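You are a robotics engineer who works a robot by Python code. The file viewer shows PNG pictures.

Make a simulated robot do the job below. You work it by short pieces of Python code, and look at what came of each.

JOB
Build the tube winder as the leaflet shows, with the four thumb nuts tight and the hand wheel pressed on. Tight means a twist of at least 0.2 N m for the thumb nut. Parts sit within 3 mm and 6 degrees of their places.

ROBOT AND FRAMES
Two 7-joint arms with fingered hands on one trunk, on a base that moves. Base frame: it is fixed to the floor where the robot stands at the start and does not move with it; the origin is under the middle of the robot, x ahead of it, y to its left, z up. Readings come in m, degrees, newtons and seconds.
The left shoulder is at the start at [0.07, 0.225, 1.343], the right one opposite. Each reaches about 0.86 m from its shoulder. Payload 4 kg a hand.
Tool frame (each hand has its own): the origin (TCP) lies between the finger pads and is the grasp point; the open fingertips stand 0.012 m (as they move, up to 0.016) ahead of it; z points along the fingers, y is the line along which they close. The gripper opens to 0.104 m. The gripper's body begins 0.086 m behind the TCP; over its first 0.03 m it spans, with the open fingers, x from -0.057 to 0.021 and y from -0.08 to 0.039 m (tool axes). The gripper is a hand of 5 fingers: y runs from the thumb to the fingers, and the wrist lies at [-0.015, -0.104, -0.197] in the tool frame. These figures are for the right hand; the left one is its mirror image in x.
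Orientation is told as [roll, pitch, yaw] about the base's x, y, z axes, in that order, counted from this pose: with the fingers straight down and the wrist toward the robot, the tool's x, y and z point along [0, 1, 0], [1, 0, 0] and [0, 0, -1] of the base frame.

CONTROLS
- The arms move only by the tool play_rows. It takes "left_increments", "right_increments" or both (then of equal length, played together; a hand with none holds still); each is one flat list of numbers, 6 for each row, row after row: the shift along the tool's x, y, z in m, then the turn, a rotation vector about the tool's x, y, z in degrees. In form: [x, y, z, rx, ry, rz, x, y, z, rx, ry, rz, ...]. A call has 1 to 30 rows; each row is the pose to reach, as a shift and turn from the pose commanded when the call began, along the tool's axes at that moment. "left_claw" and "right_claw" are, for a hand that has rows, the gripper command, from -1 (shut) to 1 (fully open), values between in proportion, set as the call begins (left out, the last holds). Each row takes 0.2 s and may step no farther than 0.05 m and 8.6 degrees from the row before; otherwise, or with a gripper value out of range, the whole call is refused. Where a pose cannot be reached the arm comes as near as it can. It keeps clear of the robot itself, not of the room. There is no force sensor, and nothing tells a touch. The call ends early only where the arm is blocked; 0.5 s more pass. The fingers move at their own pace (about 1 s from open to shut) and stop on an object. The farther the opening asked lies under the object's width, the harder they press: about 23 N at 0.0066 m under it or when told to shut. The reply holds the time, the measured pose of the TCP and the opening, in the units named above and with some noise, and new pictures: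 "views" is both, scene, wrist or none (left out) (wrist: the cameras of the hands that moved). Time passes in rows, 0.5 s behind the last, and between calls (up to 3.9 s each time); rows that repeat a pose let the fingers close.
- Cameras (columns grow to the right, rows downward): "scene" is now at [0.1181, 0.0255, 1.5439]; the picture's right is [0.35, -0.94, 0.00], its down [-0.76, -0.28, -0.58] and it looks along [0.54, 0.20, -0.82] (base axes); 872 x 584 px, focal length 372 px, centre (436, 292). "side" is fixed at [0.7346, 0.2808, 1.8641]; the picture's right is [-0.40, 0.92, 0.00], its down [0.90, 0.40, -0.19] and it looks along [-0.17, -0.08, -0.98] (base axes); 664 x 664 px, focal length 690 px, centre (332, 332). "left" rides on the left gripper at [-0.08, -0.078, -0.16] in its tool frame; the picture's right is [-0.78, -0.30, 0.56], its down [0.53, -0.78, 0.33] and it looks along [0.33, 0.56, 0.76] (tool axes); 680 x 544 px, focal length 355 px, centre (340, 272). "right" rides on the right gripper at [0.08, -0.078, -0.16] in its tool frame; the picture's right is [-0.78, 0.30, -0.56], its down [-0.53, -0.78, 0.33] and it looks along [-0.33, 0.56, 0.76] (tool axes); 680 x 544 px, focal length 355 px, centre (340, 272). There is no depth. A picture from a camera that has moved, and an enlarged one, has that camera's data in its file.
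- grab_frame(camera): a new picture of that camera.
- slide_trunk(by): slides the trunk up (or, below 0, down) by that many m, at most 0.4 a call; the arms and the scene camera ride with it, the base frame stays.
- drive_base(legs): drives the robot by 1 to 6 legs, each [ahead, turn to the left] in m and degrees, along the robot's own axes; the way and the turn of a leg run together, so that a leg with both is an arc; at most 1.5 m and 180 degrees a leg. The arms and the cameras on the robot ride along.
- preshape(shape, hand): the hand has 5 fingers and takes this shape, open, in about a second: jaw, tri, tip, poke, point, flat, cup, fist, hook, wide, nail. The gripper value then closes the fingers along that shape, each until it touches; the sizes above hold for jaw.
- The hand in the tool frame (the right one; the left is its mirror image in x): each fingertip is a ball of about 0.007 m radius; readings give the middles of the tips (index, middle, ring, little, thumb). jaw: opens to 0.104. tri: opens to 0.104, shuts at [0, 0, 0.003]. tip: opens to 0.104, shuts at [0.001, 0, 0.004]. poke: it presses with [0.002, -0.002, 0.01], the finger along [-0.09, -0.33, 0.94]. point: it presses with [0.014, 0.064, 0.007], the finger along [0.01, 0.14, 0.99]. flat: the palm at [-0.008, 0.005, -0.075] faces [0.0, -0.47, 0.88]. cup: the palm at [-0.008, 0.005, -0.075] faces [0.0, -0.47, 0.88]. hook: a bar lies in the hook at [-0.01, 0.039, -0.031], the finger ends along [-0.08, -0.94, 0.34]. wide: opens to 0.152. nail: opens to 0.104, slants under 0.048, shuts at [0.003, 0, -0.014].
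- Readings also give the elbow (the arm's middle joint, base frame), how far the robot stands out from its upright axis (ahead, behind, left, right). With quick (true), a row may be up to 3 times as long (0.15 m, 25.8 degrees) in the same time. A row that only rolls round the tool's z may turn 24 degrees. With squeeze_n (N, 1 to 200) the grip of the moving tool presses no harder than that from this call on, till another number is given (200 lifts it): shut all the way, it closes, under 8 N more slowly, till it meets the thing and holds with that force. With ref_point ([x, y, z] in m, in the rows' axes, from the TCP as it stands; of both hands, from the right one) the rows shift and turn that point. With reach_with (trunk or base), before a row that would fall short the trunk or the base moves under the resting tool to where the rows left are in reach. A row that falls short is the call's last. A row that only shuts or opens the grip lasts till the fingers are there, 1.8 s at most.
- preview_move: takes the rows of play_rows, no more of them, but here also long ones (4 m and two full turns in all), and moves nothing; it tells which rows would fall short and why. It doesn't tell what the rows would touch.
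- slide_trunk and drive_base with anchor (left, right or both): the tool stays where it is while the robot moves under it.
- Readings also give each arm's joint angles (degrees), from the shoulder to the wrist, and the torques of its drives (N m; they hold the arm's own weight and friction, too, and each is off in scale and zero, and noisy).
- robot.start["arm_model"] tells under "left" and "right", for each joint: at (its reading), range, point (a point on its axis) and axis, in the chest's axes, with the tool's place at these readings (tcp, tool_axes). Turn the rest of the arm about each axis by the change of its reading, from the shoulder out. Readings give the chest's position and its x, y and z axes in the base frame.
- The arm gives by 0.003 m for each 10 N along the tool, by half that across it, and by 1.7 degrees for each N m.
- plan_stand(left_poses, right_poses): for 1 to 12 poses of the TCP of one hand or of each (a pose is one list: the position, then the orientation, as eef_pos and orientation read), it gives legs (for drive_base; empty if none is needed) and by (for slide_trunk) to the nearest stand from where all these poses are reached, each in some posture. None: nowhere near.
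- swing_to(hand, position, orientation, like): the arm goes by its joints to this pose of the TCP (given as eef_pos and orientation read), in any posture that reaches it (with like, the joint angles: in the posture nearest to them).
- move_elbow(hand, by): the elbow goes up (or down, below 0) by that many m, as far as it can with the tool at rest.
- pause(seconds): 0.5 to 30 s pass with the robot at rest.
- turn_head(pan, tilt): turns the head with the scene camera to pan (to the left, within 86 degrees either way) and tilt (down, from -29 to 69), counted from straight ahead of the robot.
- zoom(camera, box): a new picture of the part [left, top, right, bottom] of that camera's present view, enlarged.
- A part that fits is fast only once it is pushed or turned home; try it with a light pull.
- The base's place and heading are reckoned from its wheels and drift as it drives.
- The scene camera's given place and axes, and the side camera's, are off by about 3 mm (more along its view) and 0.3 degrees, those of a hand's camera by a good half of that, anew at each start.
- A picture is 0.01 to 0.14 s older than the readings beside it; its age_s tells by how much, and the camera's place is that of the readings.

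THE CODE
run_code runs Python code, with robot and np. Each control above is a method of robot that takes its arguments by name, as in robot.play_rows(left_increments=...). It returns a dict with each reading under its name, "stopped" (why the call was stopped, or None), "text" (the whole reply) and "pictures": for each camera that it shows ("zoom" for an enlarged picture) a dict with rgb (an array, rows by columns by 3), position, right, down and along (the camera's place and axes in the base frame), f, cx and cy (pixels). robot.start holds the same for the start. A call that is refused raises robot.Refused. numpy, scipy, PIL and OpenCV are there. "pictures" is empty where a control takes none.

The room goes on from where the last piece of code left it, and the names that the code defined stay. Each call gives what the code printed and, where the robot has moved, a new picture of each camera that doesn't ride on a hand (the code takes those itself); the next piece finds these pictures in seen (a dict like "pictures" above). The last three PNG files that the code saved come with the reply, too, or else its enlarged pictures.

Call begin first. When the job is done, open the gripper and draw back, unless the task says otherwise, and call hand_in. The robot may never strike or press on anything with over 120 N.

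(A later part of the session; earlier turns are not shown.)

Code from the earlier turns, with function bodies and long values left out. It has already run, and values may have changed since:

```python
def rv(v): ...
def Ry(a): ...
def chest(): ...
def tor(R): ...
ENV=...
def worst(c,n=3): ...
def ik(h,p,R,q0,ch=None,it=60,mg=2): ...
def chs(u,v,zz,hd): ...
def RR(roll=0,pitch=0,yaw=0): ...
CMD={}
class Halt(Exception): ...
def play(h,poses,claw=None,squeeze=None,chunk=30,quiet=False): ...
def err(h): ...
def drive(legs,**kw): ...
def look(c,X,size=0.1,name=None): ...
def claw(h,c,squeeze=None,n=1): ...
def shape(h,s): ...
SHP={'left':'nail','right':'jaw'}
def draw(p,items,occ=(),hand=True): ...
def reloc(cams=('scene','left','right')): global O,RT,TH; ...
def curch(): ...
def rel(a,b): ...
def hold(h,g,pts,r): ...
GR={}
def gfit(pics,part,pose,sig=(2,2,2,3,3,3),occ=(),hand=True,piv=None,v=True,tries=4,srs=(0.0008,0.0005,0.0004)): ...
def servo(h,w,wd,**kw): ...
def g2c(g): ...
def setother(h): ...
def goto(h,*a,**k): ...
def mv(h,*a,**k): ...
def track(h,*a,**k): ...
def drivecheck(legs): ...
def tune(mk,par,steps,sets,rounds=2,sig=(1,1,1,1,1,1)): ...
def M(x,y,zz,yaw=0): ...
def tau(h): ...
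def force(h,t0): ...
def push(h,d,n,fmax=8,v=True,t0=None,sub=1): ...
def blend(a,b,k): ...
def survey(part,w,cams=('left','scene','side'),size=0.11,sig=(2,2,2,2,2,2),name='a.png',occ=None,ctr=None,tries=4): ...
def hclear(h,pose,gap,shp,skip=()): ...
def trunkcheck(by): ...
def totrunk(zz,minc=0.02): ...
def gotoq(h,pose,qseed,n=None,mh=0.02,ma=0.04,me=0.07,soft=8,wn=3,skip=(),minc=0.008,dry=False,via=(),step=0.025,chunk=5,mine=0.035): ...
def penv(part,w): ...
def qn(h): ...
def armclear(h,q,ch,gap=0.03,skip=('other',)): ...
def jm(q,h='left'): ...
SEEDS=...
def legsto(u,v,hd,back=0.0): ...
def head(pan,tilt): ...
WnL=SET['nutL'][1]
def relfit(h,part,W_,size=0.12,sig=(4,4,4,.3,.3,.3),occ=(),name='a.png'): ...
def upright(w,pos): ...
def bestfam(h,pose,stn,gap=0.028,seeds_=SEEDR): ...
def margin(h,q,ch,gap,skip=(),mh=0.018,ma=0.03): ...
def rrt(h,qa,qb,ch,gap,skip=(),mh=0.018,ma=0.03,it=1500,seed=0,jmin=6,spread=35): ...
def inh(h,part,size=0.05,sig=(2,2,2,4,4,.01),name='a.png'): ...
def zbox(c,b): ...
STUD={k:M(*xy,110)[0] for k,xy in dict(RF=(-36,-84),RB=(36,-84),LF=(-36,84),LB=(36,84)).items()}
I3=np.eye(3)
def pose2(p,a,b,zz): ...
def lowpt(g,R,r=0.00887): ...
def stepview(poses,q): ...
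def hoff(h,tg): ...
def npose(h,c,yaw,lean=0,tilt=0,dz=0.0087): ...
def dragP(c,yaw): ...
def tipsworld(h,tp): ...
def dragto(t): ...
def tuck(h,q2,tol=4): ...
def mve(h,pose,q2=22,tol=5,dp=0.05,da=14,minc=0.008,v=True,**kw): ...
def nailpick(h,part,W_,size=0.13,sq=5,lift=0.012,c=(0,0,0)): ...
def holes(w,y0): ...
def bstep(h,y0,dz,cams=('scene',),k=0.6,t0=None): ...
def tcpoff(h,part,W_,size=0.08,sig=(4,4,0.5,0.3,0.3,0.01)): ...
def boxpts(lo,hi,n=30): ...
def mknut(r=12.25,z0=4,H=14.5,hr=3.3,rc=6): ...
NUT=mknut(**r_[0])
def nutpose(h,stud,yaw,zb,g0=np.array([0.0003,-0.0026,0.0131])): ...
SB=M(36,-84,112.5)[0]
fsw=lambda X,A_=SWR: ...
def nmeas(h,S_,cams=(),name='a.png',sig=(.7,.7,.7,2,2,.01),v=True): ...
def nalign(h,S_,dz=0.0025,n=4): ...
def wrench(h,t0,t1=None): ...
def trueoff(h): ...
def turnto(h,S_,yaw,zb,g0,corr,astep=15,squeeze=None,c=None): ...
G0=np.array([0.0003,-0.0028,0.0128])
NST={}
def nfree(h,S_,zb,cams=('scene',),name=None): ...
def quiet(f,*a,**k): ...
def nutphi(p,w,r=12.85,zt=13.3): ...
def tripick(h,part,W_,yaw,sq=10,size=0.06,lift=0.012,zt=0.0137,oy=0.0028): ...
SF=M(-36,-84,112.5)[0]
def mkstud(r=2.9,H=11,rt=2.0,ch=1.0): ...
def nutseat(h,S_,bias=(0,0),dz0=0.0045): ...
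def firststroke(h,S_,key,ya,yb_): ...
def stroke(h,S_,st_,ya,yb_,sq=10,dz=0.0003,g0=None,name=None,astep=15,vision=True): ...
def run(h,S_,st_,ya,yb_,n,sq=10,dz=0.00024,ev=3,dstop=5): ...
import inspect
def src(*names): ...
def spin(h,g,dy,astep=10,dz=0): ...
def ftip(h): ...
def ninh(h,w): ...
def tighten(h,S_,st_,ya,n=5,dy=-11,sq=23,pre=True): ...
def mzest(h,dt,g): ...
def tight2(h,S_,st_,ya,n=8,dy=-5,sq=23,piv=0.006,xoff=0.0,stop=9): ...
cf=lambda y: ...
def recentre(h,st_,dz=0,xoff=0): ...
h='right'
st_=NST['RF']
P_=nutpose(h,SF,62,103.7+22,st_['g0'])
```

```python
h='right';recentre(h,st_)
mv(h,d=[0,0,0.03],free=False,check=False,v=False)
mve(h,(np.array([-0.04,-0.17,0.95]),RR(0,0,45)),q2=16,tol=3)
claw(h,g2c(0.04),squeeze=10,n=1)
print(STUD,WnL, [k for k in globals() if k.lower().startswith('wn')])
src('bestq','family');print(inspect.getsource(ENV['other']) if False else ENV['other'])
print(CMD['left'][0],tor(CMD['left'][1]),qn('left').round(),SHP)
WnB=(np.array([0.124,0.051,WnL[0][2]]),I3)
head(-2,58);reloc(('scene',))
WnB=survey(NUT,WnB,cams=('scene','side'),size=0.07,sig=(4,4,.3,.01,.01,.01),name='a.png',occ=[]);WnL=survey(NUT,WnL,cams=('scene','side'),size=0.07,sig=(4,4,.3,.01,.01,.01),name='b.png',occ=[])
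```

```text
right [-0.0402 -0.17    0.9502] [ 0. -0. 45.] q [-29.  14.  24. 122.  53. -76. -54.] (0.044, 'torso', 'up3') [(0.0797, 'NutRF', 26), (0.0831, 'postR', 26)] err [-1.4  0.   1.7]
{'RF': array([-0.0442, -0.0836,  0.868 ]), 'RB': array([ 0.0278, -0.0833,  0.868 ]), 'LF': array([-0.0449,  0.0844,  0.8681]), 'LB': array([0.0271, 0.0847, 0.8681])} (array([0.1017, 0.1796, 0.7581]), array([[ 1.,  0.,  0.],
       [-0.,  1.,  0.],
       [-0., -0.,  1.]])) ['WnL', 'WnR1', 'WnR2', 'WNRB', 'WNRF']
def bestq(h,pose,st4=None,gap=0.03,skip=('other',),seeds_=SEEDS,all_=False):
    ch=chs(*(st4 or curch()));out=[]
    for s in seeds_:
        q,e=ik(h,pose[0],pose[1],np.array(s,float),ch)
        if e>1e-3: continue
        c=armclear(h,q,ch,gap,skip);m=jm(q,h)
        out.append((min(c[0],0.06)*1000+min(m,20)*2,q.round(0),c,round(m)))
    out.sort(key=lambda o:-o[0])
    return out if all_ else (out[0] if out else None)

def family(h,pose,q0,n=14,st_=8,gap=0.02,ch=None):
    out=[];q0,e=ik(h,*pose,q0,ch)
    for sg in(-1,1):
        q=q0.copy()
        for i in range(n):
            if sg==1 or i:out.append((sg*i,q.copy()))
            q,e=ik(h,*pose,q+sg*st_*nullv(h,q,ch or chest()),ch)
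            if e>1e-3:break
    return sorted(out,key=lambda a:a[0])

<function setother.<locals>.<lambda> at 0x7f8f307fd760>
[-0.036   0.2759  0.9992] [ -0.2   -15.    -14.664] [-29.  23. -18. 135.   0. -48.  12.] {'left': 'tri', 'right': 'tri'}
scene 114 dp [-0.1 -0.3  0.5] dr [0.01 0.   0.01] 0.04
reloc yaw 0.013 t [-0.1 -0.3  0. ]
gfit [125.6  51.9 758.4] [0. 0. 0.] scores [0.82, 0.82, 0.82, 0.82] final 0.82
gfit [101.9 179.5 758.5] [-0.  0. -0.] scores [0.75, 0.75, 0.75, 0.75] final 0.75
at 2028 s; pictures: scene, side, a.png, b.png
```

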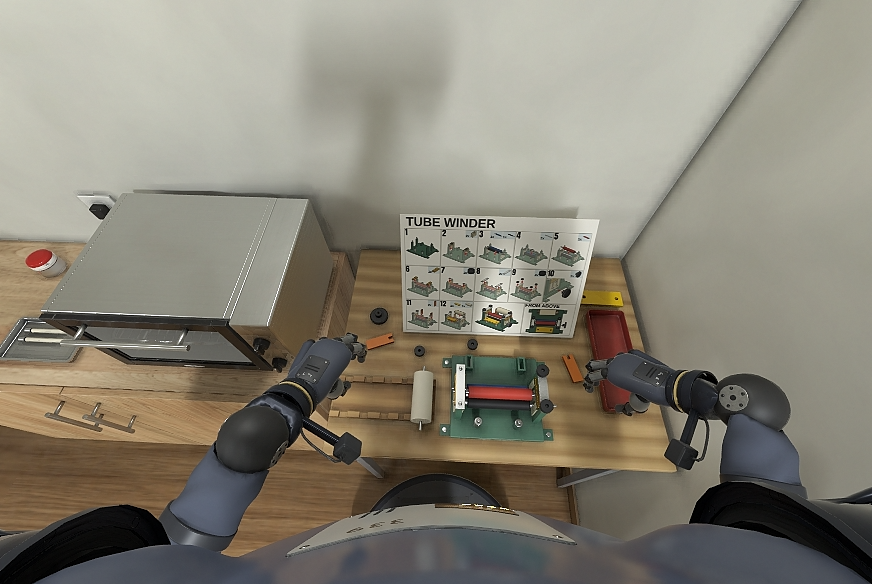

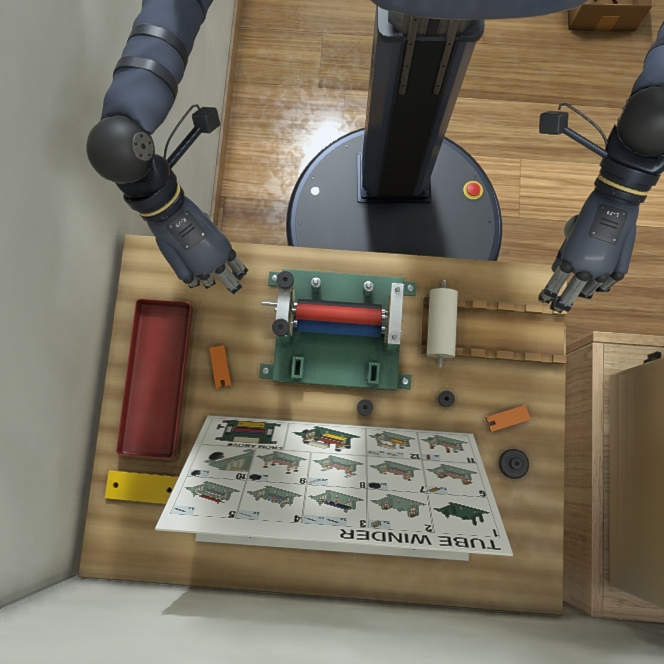

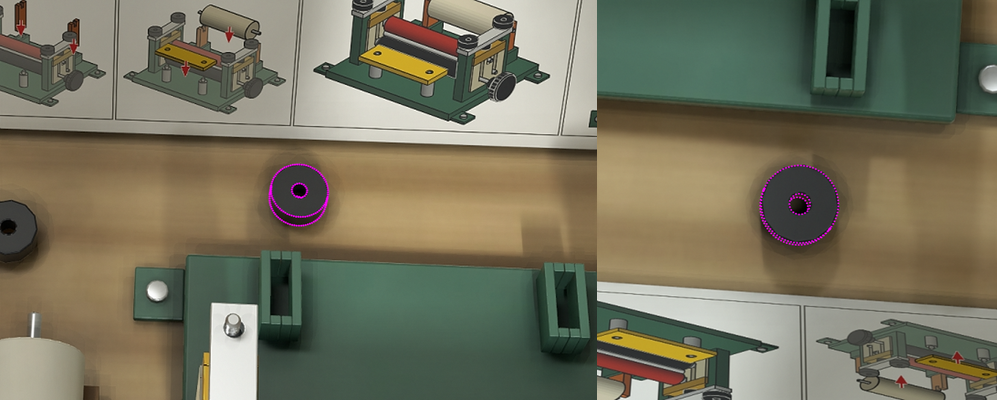

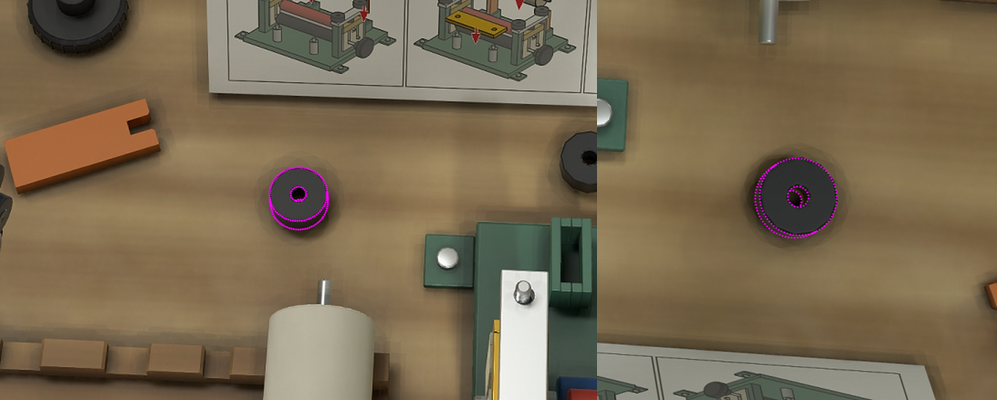

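```python
h='left';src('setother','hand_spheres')
setother('left') if False else None
for nm_,Wn in (('nutL',WnL),('nutB',WnB)):
  for yaw in (-120,-105,-90,-75,-60,-45,-30,-15,0):
    out=[]
    for tl in (0,-10,-20):
        R=Ry(tl)@RR(0,0,yaw);P_=(Wn[0]+[0,0,0.0137]+R@[0,0.0028,0],R)
        c=hclear(h,P_,0.036,'tri',('other','table',nm_));out.append(worst(c,2))
    print(nm_,yaw,out)
```

```text
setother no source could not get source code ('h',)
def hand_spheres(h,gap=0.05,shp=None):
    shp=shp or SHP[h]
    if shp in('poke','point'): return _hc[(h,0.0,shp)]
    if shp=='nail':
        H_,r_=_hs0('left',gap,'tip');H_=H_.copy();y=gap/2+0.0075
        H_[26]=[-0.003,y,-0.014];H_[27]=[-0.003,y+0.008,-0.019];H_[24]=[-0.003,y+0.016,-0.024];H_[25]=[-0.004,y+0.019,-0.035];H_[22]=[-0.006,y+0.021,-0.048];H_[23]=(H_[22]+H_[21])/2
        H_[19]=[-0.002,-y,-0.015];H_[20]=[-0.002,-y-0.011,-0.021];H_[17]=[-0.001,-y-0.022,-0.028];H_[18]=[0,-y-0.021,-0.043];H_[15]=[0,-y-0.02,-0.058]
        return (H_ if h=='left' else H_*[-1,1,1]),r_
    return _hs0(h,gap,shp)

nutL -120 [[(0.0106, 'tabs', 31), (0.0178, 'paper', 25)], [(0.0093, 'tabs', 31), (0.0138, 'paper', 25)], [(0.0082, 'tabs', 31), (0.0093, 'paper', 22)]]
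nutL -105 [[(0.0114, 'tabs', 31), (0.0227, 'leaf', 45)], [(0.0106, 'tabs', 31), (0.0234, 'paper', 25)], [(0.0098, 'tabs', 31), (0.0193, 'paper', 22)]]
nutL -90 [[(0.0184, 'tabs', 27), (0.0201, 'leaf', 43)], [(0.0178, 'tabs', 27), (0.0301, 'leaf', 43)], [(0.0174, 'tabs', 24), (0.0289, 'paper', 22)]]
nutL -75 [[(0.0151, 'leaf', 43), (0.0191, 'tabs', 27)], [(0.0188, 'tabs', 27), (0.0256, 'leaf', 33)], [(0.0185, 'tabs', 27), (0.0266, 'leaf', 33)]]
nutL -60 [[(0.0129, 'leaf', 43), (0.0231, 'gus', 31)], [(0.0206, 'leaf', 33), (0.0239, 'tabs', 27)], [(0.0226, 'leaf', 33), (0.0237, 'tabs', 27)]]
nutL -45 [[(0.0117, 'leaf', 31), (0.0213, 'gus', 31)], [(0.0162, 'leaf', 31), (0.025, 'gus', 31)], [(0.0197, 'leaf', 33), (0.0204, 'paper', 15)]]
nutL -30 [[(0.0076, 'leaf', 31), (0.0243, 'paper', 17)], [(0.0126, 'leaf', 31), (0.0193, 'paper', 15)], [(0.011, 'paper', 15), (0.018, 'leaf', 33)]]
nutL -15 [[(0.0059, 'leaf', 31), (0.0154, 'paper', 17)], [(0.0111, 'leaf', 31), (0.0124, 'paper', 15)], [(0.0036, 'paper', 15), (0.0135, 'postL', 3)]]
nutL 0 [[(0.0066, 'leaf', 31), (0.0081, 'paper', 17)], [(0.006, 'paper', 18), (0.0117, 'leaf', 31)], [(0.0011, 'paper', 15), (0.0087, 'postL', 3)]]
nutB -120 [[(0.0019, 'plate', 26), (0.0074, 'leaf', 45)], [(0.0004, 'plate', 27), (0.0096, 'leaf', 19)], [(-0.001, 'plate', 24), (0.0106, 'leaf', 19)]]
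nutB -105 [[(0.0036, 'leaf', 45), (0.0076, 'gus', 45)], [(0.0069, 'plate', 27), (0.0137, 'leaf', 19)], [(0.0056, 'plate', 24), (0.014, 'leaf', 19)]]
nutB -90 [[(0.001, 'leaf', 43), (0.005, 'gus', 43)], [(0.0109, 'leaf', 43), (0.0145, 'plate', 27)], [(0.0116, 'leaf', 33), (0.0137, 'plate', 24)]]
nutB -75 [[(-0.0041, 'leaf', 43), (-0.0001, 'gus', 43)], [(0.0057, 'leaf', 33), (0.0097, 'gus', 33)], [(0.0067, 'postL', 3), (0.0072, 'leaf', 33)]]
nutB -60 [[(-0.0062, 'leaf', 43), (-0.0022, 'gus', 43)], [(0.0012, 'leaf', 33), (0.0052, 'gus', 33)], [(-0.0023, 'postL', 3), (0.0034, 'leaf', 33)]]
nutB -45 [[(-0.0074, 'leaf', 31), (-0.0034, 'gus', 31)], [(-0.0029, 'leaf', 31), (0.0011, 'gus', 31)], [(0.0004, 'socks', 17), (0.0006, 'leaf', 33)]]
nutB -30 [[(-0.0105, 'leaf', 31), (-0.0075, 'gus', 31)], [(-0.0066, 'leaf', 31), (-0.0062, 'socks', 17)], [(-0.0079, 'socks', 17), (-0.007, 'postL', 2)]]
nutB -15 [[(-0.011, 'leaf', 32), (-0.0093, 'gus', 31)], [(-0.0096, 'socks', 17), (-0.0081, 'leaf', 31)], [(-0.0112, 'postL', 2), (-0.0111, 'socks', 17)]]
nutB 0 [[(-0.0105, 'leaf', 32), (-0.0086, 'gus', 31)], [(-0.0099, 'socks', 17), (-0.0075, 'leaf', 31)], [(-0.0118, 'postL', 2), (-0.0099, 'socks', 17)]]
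at 2028 s; pictures: none, as the robot has not moved
```

```python
h='left';G0L=G0*[-1,1,1];stn=curch()
for nm_,P_ in (('nutL',(WnL[0]+[0,0,0.0137],RR(0,0,-70))),('nutB',(WnB[0]+[0,0,0.0137],Ry(-10)@RR(0,0,-90)))):print(nm_,bestfam(h,P_,stn,seeds_=SEEDS))
for k in('LF','LB'):
    q=qn(h)
    for yaw in(-10,-30,-50,-70,-90,-110,-130,-150):
        P_=nutpose(h,STUD[k],yaw,105,G0L);q,e=ik(h,*P_,q,chest());print(k,yaw,q.round(),round(e,4),round(jm(q,h)),armclear(h,q,chest()),worst(hclear(h,P_,0.04,'tri',('postL','BarL')),2))
```

```text
nutL (65, [52, 13, -114, 50, 135, -16, -77], (0.076, 'torso', 'up3'))
nutB (29, [47, -12, -115, 18, 145, -28, -106], (0.018, 'torso', 'up3'))
LF -10 [-22. -11. -34. 101. -33. -52.  19.] 0.0 12 (-0.065, 'torso', 'up5') [(0.0109, 'spL', 33), (0.0142, 'capL', 33)]
LF -30 [-15.  -1. -38. 103. -11. -55.   2.] 0.0 22 (-0.024, 'torso', 'fore2') [(0.0109, 'spL', 33), (0.0146, 'capL', 33)]
LF -50 [ -5.   7. -44. 102.   9. -56. -13.] 0.0 30 (0.014, 'torso', 'up3') [(0.0132, 'spL', 33), (0.0194, 'capL', 33)]
LF -70 [  5.  13. -50.  99.  29. -58. -29.] 0.0 36 (0.032, 'torso', 'up3') [(0.0199, 'spL', 33), (0.023, 'capL', 33)]
LF -90 [ 15.  15. -57.  93.  47. -61. -47.] 0.0 38 (0.042, 'torso', 'up3') [(0.0239, 'capL', 19), (0.028, 'spL', 33)]
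LF -110 [ 23.  14. -62.  86.  60. -68. -65.] 0.0 37 (0.046, 'torso', 'up3') [(0.0231, 'capL', 19), (0.026, 'spL', 19)]
LF -130 [ 30.  10. -67.  79.  69. -76. -82.] 0.0 33 (0.044, 'torso', 'up3') [(0.0196, 'spL', 19), (0.0216, 'capL', 19)]
LF -150 [ 35.   5. -72.  71.  73. -84. -99.] 0.0 28 (0.04, 'torso', 'up3') [(0.0146, 'spL', 19), (0.02, 'capL', 19)]
LB -10 [ -9. -12. -32.  92. -27. -55.  20.] 0.0 11 (-0.065, 'torso', 'up5') [(0.0126, 'spL', 19), (0.0175, 'capL', 19)]
LB -30 [ -3.  -3. -36.  93.  -5. -56.   1.] 0.0 20 (-0.023, 'torso', 'up5') [(0.0153, 'spL', 19), (0.0206, 'capL', 19)]
LB -50 [  5.   5. -42.  91.  16. -56. -16.] 0.0 28 (0.008, 'torso', 'up3') [(0.0207, 'spL', 19), (0.0218, 'capL', 19)]
LB -70 [ 15.   9. -48.  87.  37. -58. -34.] 0.0 32 (0.027, 'torso', 'up3') [(0.0234, 'capL', 19), (0.0272, 'spL', 19)]
LB -90 [ 23.  10. -54.  80.  54. -62. -54.] 0.0 33 (0.038, 'torso', 'up3') [(0.0243, 'capL', 19), (0.0287, 'spL', 26)]
LB -110 [ 30.   8. -59.  71.  65. -70. -74.] 0.0 31 (0.04, 'torso', 'up3') [(0.0205, 'spL', 26), (0.0229, 'capL', 26)]
LB -130 [ 36.   3. -63.  61.  72. -79. -93.] 0.0 26 (0.038, 'torso', 'up3') [(0.0136, 'spL', 26), (0.02, 'capL', 26)]
LB -150 [  42.   -3.  -68.   50.   74.  -87. -110.] 0.0 20 (0.033, 'torso', 'up3') [(0.0109, 'spL', 26), (0.0149, 'capL', 26)]
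at 2028 s; pictures: none, as the robot has not moved
```

```python
import types
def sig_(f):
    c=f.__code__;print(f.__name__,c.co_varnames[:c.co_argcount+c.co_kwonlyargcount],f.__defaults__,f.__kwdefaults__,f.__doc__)
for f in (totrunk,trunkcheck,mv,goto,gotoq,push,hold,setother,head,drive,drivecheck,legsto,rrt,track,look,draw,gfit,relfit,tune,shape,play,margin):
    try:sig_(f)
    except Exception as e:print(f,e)
for zc in (1.36,1.32,1.28):
    stn=list(curch());stn[2]=zc;ch=chs(*stn);q=qn(h)
    print('trunk',zc)
    for nm_,P_ in (('nutL',(WnL[0]+[0,0,0.0137],RR(0,0,-70))),('nutB',(WnB[0]+[0,0,0.0137],Ry(-10)@RR(0,0,-90)))):
        q,e=ik(h,*P_,np.array([20,25,-55,80,45,-55,-45.]),ch);print(nm_,q.round(),round(e,4),armclear(h,q,ch))
    for yaw in(-50,-100,-150):
        P_=nutpose(h,STUD['LF'],yaw,105,G0L);q,e=ik(h,*P_,np.array([20,25,-55,80,45,-55,-45.]),ch);print(yaw,q.round(),round(e,4),round(jm(q,h)),armclear(h,q,ch))
```

```text
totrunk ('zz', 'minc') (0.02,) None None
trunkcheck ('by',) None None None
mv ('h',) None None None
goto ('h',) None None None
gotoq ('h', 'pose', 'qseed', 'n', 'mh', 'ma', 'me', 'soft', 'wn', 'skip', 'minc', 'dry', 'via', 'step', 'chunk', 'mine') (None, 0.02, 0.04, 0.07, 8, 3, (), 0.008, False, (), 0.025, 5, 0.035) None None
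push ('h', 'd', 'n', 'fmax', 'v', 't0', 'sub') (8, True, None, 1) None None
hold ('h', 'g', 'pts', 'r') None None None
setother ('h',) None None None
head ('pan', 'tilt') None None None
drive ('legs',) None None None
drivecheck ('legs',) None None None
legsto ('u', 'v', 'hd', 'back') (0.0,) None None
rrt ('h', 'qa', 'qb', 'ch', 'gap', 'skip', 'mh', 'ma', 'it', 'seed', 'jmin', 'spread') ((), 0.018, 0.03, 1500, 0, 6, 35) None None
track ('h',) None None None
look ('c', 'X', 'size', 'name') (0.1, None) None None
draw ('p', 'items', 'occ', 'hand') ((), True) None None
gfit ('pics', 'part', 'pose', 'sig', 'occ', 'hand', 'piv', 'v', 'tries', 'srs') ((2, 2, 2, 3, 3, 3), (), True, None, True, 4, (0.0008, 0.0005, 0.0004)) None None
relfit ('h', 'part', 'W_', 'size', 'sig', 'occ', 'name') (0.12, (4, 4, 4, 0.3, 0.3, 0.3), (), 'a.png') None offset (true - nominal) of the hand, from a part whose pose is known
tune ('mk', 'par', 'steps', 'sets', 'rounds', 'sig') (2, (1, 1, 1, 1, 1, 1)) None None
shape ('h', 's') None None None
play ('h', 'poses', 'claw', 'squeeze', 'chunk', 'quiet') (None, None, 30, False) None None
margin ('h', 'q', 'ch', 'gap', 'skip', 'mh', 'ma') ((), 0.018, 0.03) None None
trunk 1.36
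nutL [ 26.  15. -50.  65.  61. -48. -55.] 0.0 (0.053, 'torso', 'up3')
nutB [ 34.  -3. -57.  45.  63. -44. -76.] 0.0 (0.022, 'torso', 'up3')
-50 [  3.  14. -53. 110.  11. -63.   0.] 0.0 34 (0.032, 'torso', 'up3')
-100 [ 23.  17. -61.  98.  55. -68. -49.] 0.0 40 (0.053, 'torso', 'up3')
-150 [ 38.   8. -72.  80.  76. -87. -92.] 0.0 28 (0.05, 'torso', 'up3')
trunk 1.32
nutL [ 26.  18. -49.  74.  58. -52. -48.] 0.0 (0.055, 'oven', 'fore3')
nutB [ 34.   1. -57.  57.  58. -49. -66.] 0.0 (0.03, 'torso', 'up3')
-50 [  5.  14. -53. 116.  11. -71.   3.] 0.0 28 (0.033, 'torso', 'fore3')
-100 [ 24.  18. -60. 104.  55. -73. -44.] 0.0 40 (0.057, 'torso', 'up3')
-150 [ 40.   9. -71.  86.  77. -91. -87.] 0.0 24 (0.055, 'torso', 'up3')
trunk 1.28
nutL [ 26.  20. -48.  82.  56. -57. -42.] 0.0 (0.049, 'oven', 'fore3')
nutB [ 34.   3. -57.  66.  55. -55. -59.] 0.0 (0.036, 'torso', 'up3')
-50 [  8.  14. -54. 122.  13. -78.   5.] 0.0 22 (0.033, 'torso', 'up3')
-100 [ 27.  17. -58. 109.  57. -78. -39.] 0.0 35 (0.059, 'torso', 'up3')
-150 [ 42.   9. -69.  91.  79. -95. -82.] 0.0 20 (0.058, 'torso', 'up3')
at 2028 s; pictures: none, as the robot has not moved
```

```python
h='left';totrunk(1.34);reloc(('scene',))
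ENV['nutB']=penv(NUT,WnB);ENV['nutL']=penv(NUT,WnL)
Rp=Ry(-10)@RR(0,0,-90);o=Rp@[0,0.0028,0]
claw(h,g2c(0.038),squeeze=10,n=1)
print(CMD[h][0],qn(h).round())
mve(h,(np.array([0.03,0.2,0.94]),Ry(-10)@RR(0,0,-70)),q2=22,tol=6)
mve(h,(WnB[0]+o+[-0.015,0,0.14],Rp),q2=12,tol=6)
mve(h,(WnB[0]+o+[0,0,0.05],Rp),q2=8,tol=6,minc=0.005)
d=tcpoff(h,NUT,WnB,size=0.09)
```

```text
trunk by -0.067 (0.043, 'NutRF', 'hand26')
t 2030.5 chest [-0.3705  0.1098  1.3411] head 4.94 stopped None
left [-0.0355  0.2755  0.9328] [ -0.1 -15.1 -14.7] gap 0.0333 tri q [-29.0, 23.0, -18.1, 134.8, 0.3, -48.3, 12.5] elb [-0.462  0.452  1.063]
right [-0.0422 -0.17    0.8849] [ 0.1 -0.1 45. ] gap 0.0406 tri q [-28.5, 13.5, 24.7, 121.8, 52.8, -76.4, -54.3] elb [-0.413 -0.204  1.05 ]
trunk stopped: None
scene 115 dp [-0.1  0.3  0.4] dr [ 0.   -0.01 -0.  ] 0.04
reloc yaw -0.004 t [-0.1  0.3  0. ]
[-0.0356  0.2758  0.9328] [-29.  23. -18. 135.   0. -48.  12.]
left [0.0299 0.2    0.9399] [  9.4  -3.4 -70.4] q [ 10.  27. -34. 118.  44. -69. -35.] (0.072, 'torso', 'up3') [(0.0954, 'postL', 26), (0.102, 'BarL', 26)] err [-0.3 -0.1 -0.3]
left [0.1106 0.0491 0.8985] [ 10.   0. -90.] q [ 49.  12. -77.  81.  64. -50. -38.] (0.072, 'torso', 'up3') [(0.0737, 'postL', 19), (0.0746, 'BarL', 19)] err [ 1.1 -1.1 -0.3]
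left [0.1255 0.0489 0.8083] [ 10.   0. -90.] q [ 44.   5. -77.  60.  70. -41. -56.] (0.052, 'torso', 'up3') [(0.0275, 'nutB', 19), (0.0292, 'leaf', 43)] err [-1.  -1.3 -1.1]
gfit [125.9  51.8 758.1] [ 0.02  0.05 -0.  ] scores [0.74, 0.74, 0.74, 0.74, 0.74, 0.74] final 0.74
true-cmd [-2.3 -0.9 -1. ]
tcp-part [-2.4 -3.9 48.9] [-1.  -1.3 -1.1]
at 2045 s; pictures: scene, side, a.png
```

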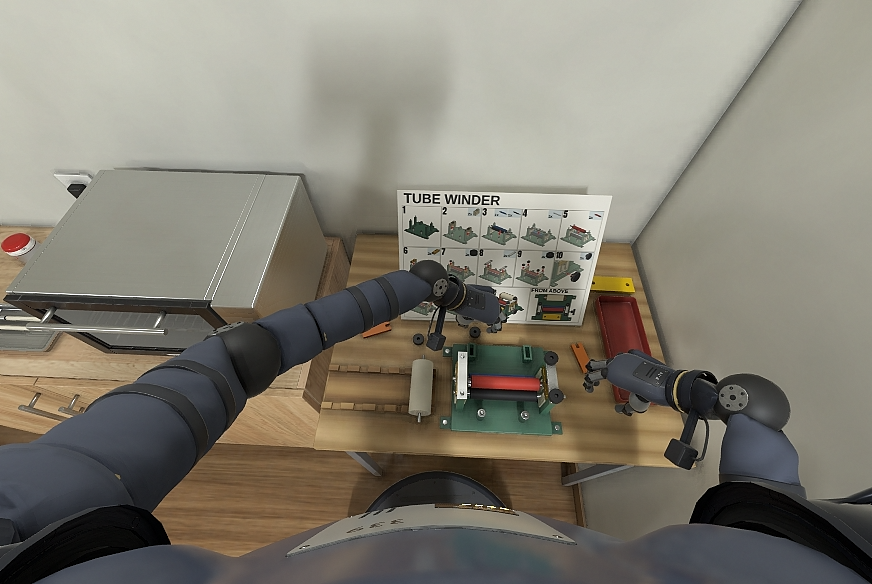

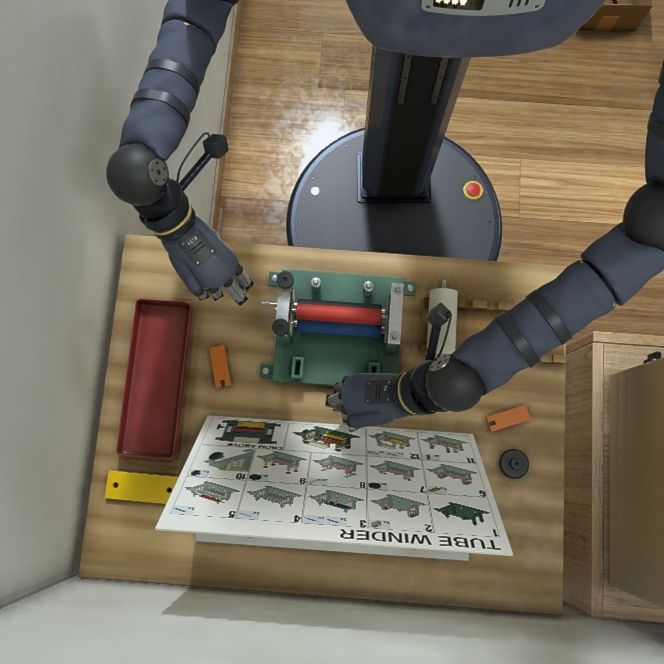

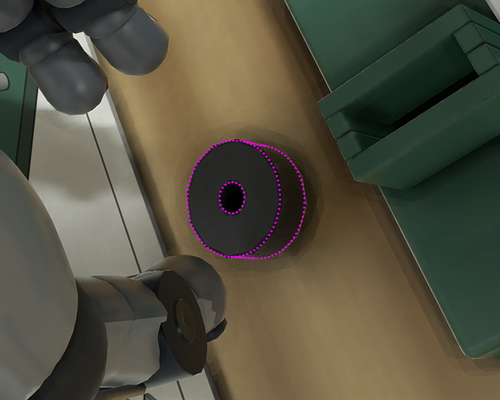

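```python
def tripick2(h,part,W_,R,sq=10,size=0.06,lift=0.012,zt=0.0137,g=(0,-0.0028,0.004)):
    o=-R@np.array(g);o[2]=0
    mv(h,W_[0]+o+[0,0,0.03],R,step=0.012,minc=0.003,v=False)
    d=tcpoff(h,part,W_,size=size)-o
    mv(h,d=[-d[0],-d[1],zt+0.005-d[2]],step=0.006,free=False,check=False,v=False)
    d=tcpoff(h,part,W_,size=size)-o
    ok=push(h,[-d[0]*0.7,-d[1]*0.7,zt-0.0005-d[2]],4,fmax=3.5,v=False);d=tcpoff(h,part,W_,size=size)
    e=err(h)[0][2];mv(h,d=[0,0,np.clip((e-0.8)/1000,0,0.003)],free=False,check=False,v=False)
    print('gap',claw(h,-1,squeeze=sq,n=4),ftip(h),err(h)[0])
    tp=relfit(h,part,W_,size=size,sig=(4,4,.5,.01,.01,.01),name=None);GR[h]=rel(tp,W_)
    mv(h,d=[0,0,lift],free=False,check=False,v=False,step=0.004)
    return inh(h,part,size=size,sig=(1.5,1.5,1.5,4,4,.01))
w=tripick2(h,NUT,WnB,Rp,zt=0.0142);print(np.degrees(np.cross([0,0,1],w[1][:,2])))
```

```text
gfit [125.5  52.  758.4] [-0.08 -0.   -0.  ] scores [0.66, 0.66, 0.66, 0.66, 0.66, 0.66] final 0.66
true-cmd [-1.3 -0.9 -1.1]
tcp-part [-1.9 -3.5 28.9] [0.6 1.6 0.1]
gfit [125.4  52.1 758.5] [ 0.   -0.04 -0.  ] scores [0.69, 0.69, 0.69, 0.69, 0.69, 0.69] final 0.68
true-cmd [-1.7 -1.  -1. ]
tcp-part [-1.2 -3.  19.3] [0.5 0.4 0.4]
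gfit [125.5  51.8 758.2] [-0.03 -0.02 -0.  ] scores [0.68, 0.68, 0.68, 0.68, 0.67, 0.67] final 0.67
true-cmd [-1.9 -1.6  0.5]
tcp-part [-1.  -3.4 15.1] [0.3 0.1 1. ]
gap 0.0181 [[-8.6, 17.3, 3.4], [8.5, 17.3, 4.6], [-0.1, -16.2, 3.4]] [0.3 0.2 0.8]
gfit [125.5  47.1 758.3] [ 0.  0. -0.] scores [0.6, 0.6, 0.59, 0.59, 0.59, 0.59] final 0.58
true-cmd [-2.   3.2  0.3]
gfit [127.   49.1 769.1] [ 1.94  1.07 -0.08] scores [0.66, 0.66, 0.65, 0.65, 0.64] final 0.66
inh [-1.7  0.4 15.1] axis [ 0.191  0.033 -0.981] moved [-0.2 -1.  -0.1] [ 1.9 -1.2  0.3] gap 0.0177
[ 1.9452  1.0634 -0.    ]
at 2052 s; pictures: scene, side, a.png
```

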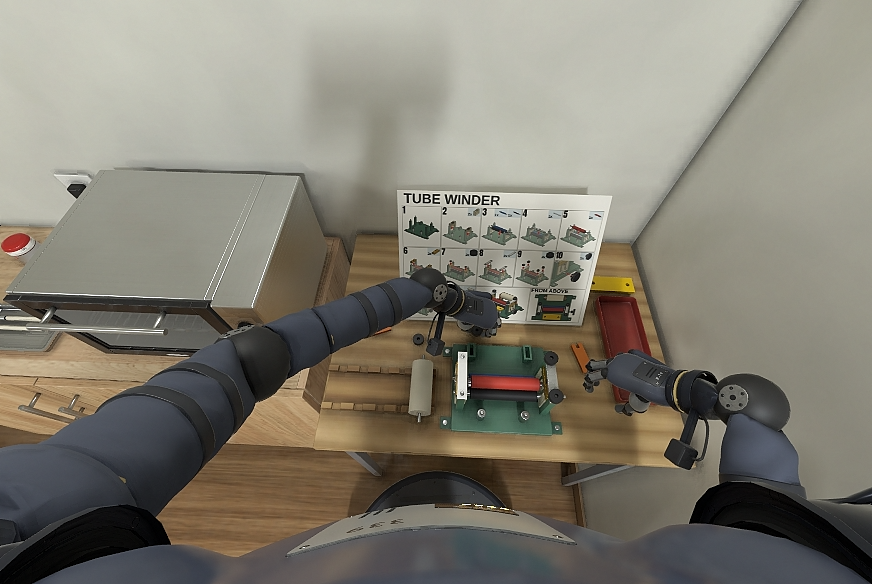

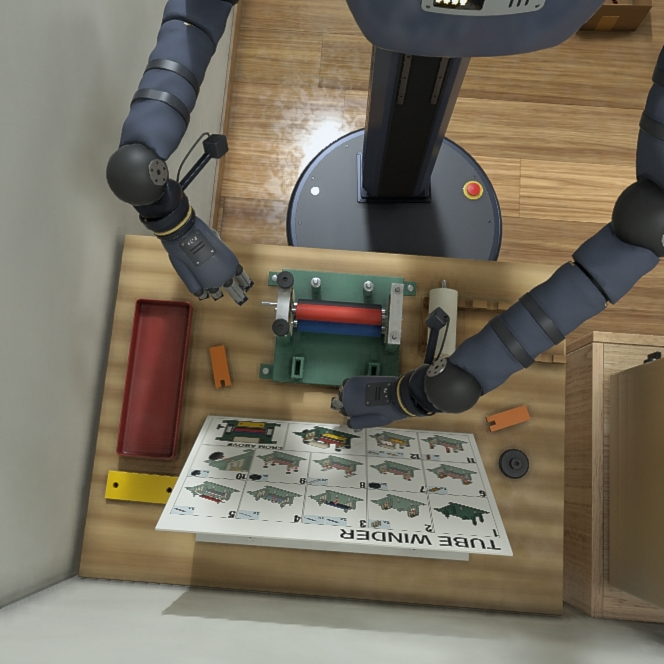

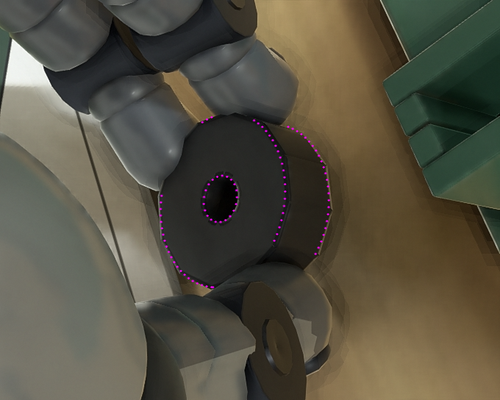

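```python
ENV.pop('nutB');SL=STUD['LF']
def nutpose2(h,S_,yaw,zb):
    g=GR[h];ax=g[1][:,2];R0_=RR(0,0,yaw);a=R0_@ax;c=np.cross(a,[0,0,1]);R=rv(np.degrees(c/np.linalg.norm(c)*np.arcsin(np.linalg.norm(c))))@R0_
    return np.array([S_[0],S_[1],M(0,0,zb)[0][2]])-R@g[0],R
print(M(-36,84,112.5)[0],SL,M(36,84,112.5)[0],SF-M(-36,-84,112.5)[0])
SLF=M(-36,84,112.5)[0];SLB=M(36,84,112.5)[0]
mv(h,d=[0,0,0.05],step=0.012,minc=0.003,v=False)
mve(h,(CMD[h][0]+[-0.02,0,0.075],CMD[h][1]),q2=12,tol=6)
P_=nutpose2(h,SLF,-65,140);print(P_[1]@GR[h][1][:,2])
mve(h,P_,q2=20,tol=4)
P_=nutpose2(h,SLF,-65,126);mv(h,*P_,v=False,minc=0.002)
w=nmeas(h,SLF,cams=('scene',),sig=(1.5,1.5,1.5,3,3,.01))
```

```text
[-0.0449  0.0844  0.8706] [-0.0449  0.0844  0.8681] [0.0271 0.0847 0.8706] [0. 0. 0.]
left [0.1066 0.05   0.9102] [ 10.   0. -90.] q [ 49.  13. -76.  83.  63. -51. -37.] (0.074, 'torso', 'up3') [(0.0747, 'postL', 19), (0.0772, 'BarL', 19)] err [ 0.6 -0.5  0.1]
[0. 0. 1.]
left [-0.0462  0.0847  0.9133] [ 11.   -1.9 -65.2] q [ 15.  22. -66. 120.  12. -67.  -0.] (0.055, 'torso', 'fore3') [(0.0302, 'postL', 26), (0.0408, 'BarL', 26)] err [ 1.7 -0.3  1.1]
gfit [-46.5  84.  884.3] [-0.4  -3.14 24.91] scores [0.65, 0.65, 0.65] final 0.65
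  nut off [-1.56 -0.39 13.72] tilt [ 1. -3.] inhand [-1.3 -0.2 14.4] err [-0.4 -0.3 -0.6]
at 2062 s; pictures: scene, side, a.png
```

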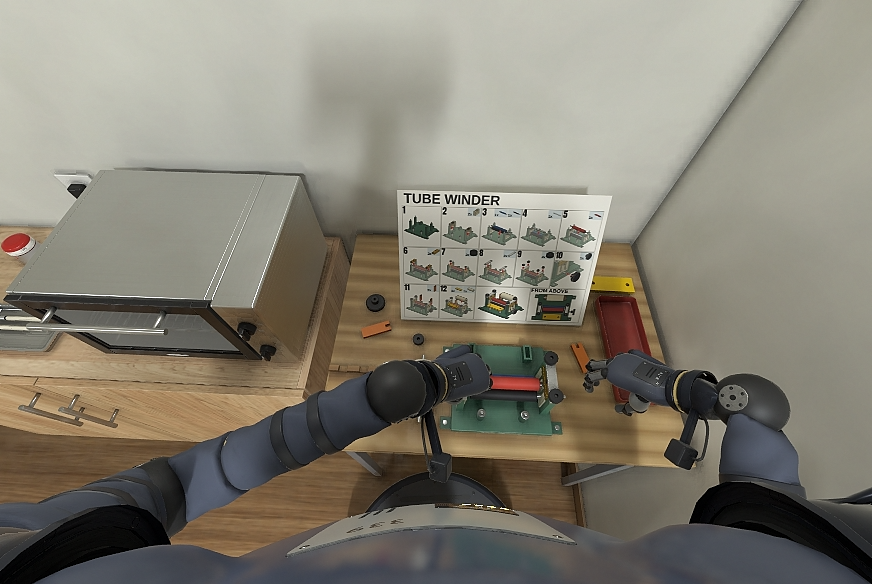

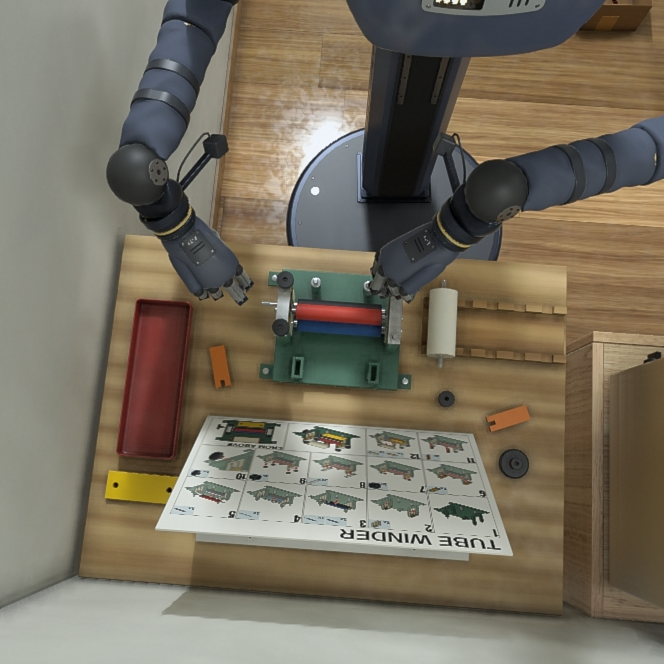

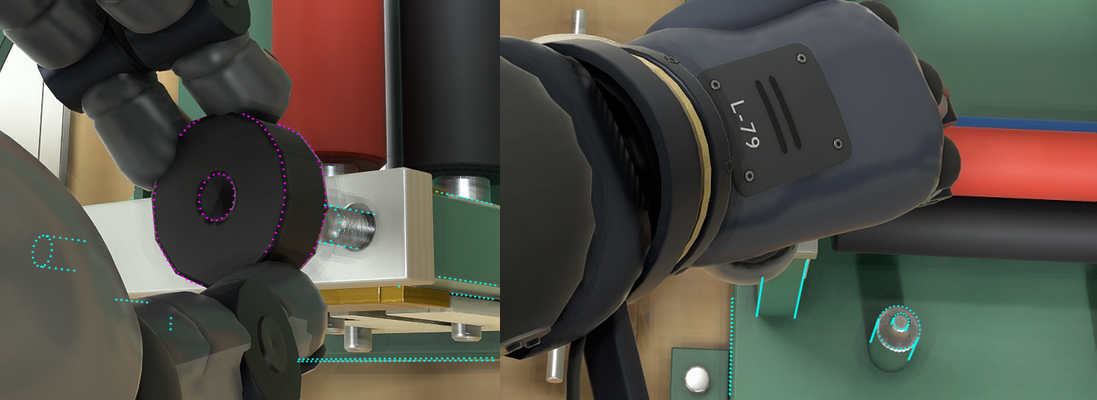

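```python
mve('right',(np.array([-0.03,-0.165,0.895]),RR(0,0,70)),q2=16,tol=4)
w=nmeas(h,SLF,cams=('right',),sig=(1.5,1.5,1.5,3,3,.01))
```

```text
right [-0.03   -0.1649  0.8946] [ 0.   0.  69.9] q [-18.  17.  24. 116.  59. -94. -72.] (0.051, 'torso', 'up3') [(0.0375, 'NutRF', 26), (0.0398, 'postR', 31)] err [-0.4  0.6 -0.2]
gfit [-45.2  84.8 883.9] [ 0.53 -5.09 24.86] scores [0.59, 0.59, 0.58] final 0.59
  nut off [-0.29  0.44 13.32] tilt [ 2.6 -4.4] inhand [-0.8 -0.  14.8] err [ 1.2  1.3 -1.2]
at 2065 s; pictures: scene, side, a.png
```

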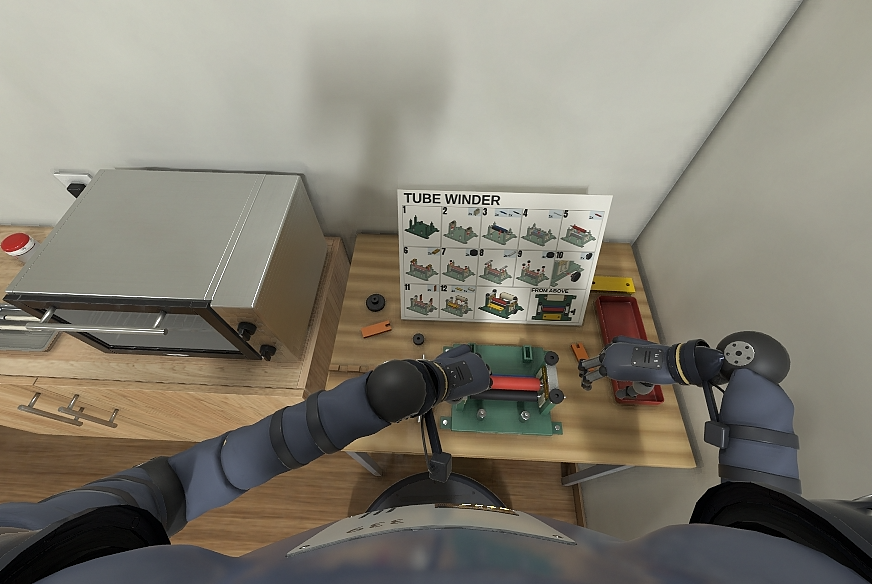

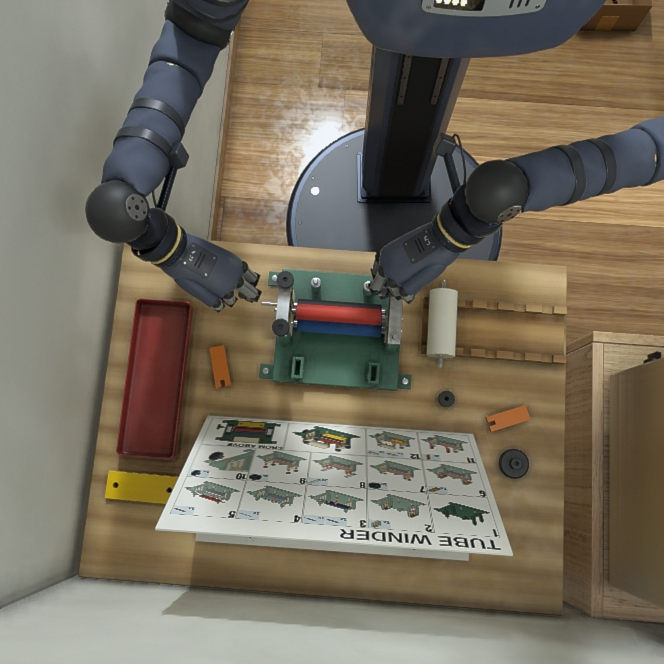

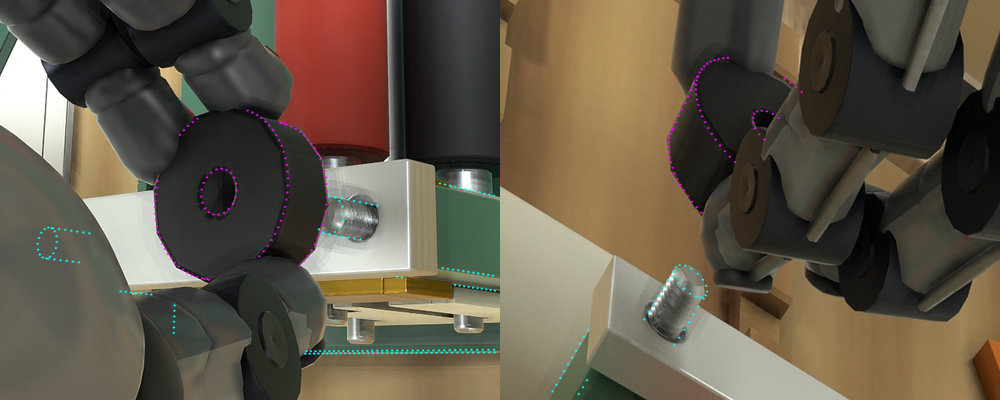

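```python
for i in range(4):
    dz=0.007 if i<1 else 0.0045
    d=w[0]-SLF-[0,0,dz];tl=np.degrees(np.cross([0,0,1],w[1][:,2]))[:2]
    if i>1 and np.abs(d[:2]).max()<0.0004 and np.abs(tl).max()<1.2:break
    servo(h,w,(w[0]-d*(1 if i<2 else 0.7),blend(w,upright(w,SLF),0.9 if np.abs(tl).max()>1 else 0)[1]),v=False);w=nmeas(h,SLF,cams=('right',),sig=(1,1,1,2.5,2.5,.01))
print(tor(CMD[h][1]),GR[h][1][:,2])
```

```text
gfit [-45.   83.7 878.3] [-1.55  0.08 24.91] scores [0.62, 0.61, 0.61] final 0.59
  nut off [-0.07 -0.72  7.71] tilt [-1.4 -0.6] inhand [-0.9  0.1 14.8] err [ 0.6 -1.1 -0.3]
gfit [-45.   84.2 874.3] [ 0.55  0.48 24.45] scores [0.62, 0.62, 0.62] final 0.6
  nut off [-0.06 -0.2   3.7 ] tilt [0.3 0.7] inhand [-0.9  0.2 14.8] err [-0.1  0.2 -0.3]
[  6.5062  -0.9838 -65.001 ] [ 0.119   0.0258 -0.9926]
at 2067 s; pictures: scene, side, a.png
```

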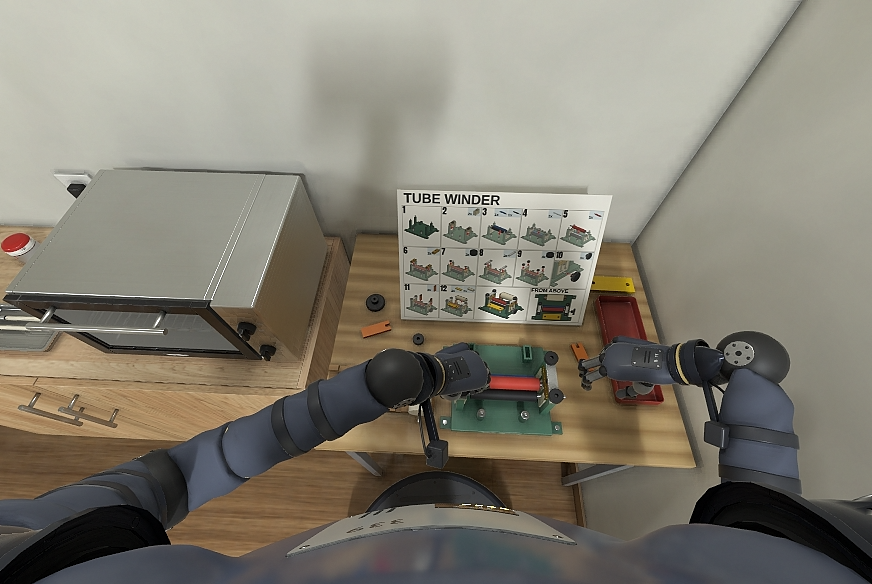

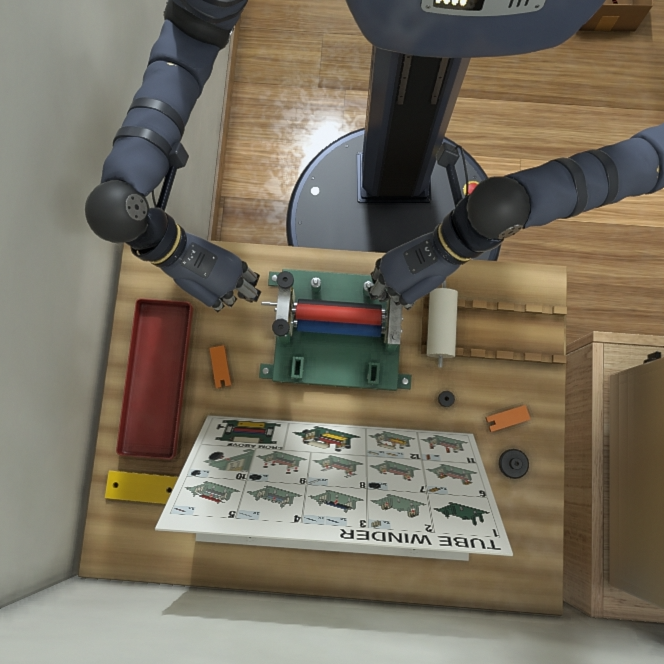

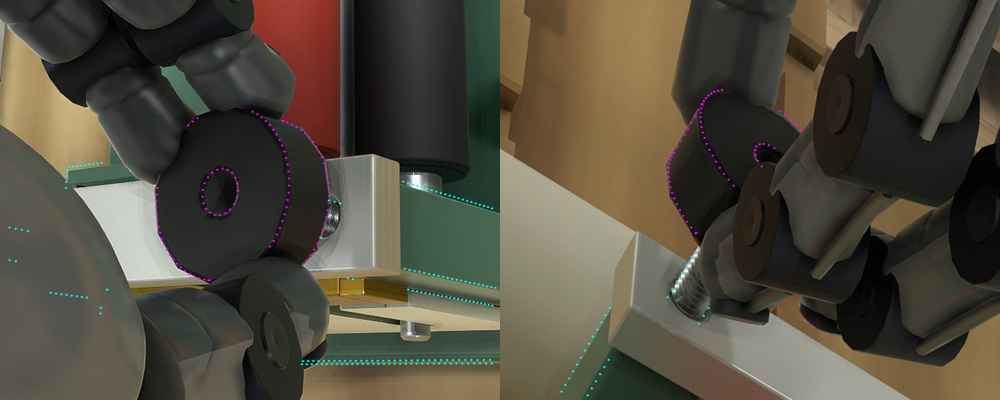

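```python
def nutseat2(h,S_,w,cams=('right',)):
    t0=tau(h);tries=[(0,0),(0,-0.001),(0.001,0),(-0.001,0),(0,0.001)];k=0;ms=lambda:quiet(nmeas,h,S_,cams=cams)
    for i in range(24):
        tg=S_[:2]+tries[k];d=(tg-w[0][:2])*0.5;push(h,[d[0],d[1],-0.0015],1,fmax=99,v=False);F=force(h,t0);z0=w[0][2];w=ms();zz=(w[0][2]-S_[2])*1000
        print(((w[0]-S_)*1000).round(2),np.degrees(np.cross([0,0,1],w[1][:,2]))[:2].round(1),'F',np.round(F,1),err(h)[0],(GR[h][0]*1000).round(1))
        stall=z0-w[0][2]<0.0006
        if zz<-2.5:
            if F[2]>3.5 or stall and err(h)[0][2]>1:return w
        elif F[2]>3.5 and stall:
            k+=1
            if k==len(tries):raise Halt('not entering')
            push(h,[0,0,0.0035],1,fmax=99,v=False);w=ms();d=S_[:2]+tries[k]-w[0][:2];push(h,[d[0],d[1],0],1,fmax=99,v=False);w=ms();print('retry',k)
    raise Halt('no seat')
w=nutseat2(h,SLF,w)
```

```text
[ 0.04 -0.25  2.68] [0.6 0.8] F [ 0.8 -1.3  0.6] [0.2 0.3 0.9] [-0.9  0.1 14.8]
[ 0.08 -0.46  1.45] [0.3 0.6] F [-0.2 -0.4  0.6] [0.6 0.  0.3] [-0.9  0.2 14.7]
[ 0.28 -0.46 -0.64] [-0.2 -0.2] F [-0.1 -0.7  0.6] [ 0.6 -0.8 -0.2] [-0.8  0.3 14.9]
[-0.83  0.21 -1.93] [-0.6 -0.2] F [ 1.4 -2.5 -0.1] [-0.2  0.5 -0.6] [-0.9  0.3 14.7]
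[-0.13  0.21 -4.07] [ 0.3 -0.6] F [ 0.3 -1.8 -1.6] [ 0.8 -0.7 -0.7] [-0.9  0.3 14.7]
[-0.12  0.33 -4.12] [ 0.6 -0.5] F [-0.4 -0.7  1.9] [ 0.7 -0.6  0.6] [-0.9  0.1 14.5]
[-0.19  0.06 -4.02] [ 0.1 -0.7] F [ 0.2 -1.5  2.4] [-0.8 -0.1  2. ] [-0.9  0.2 14. ]
at 2070 s; pictures: scene, side, a.png
```

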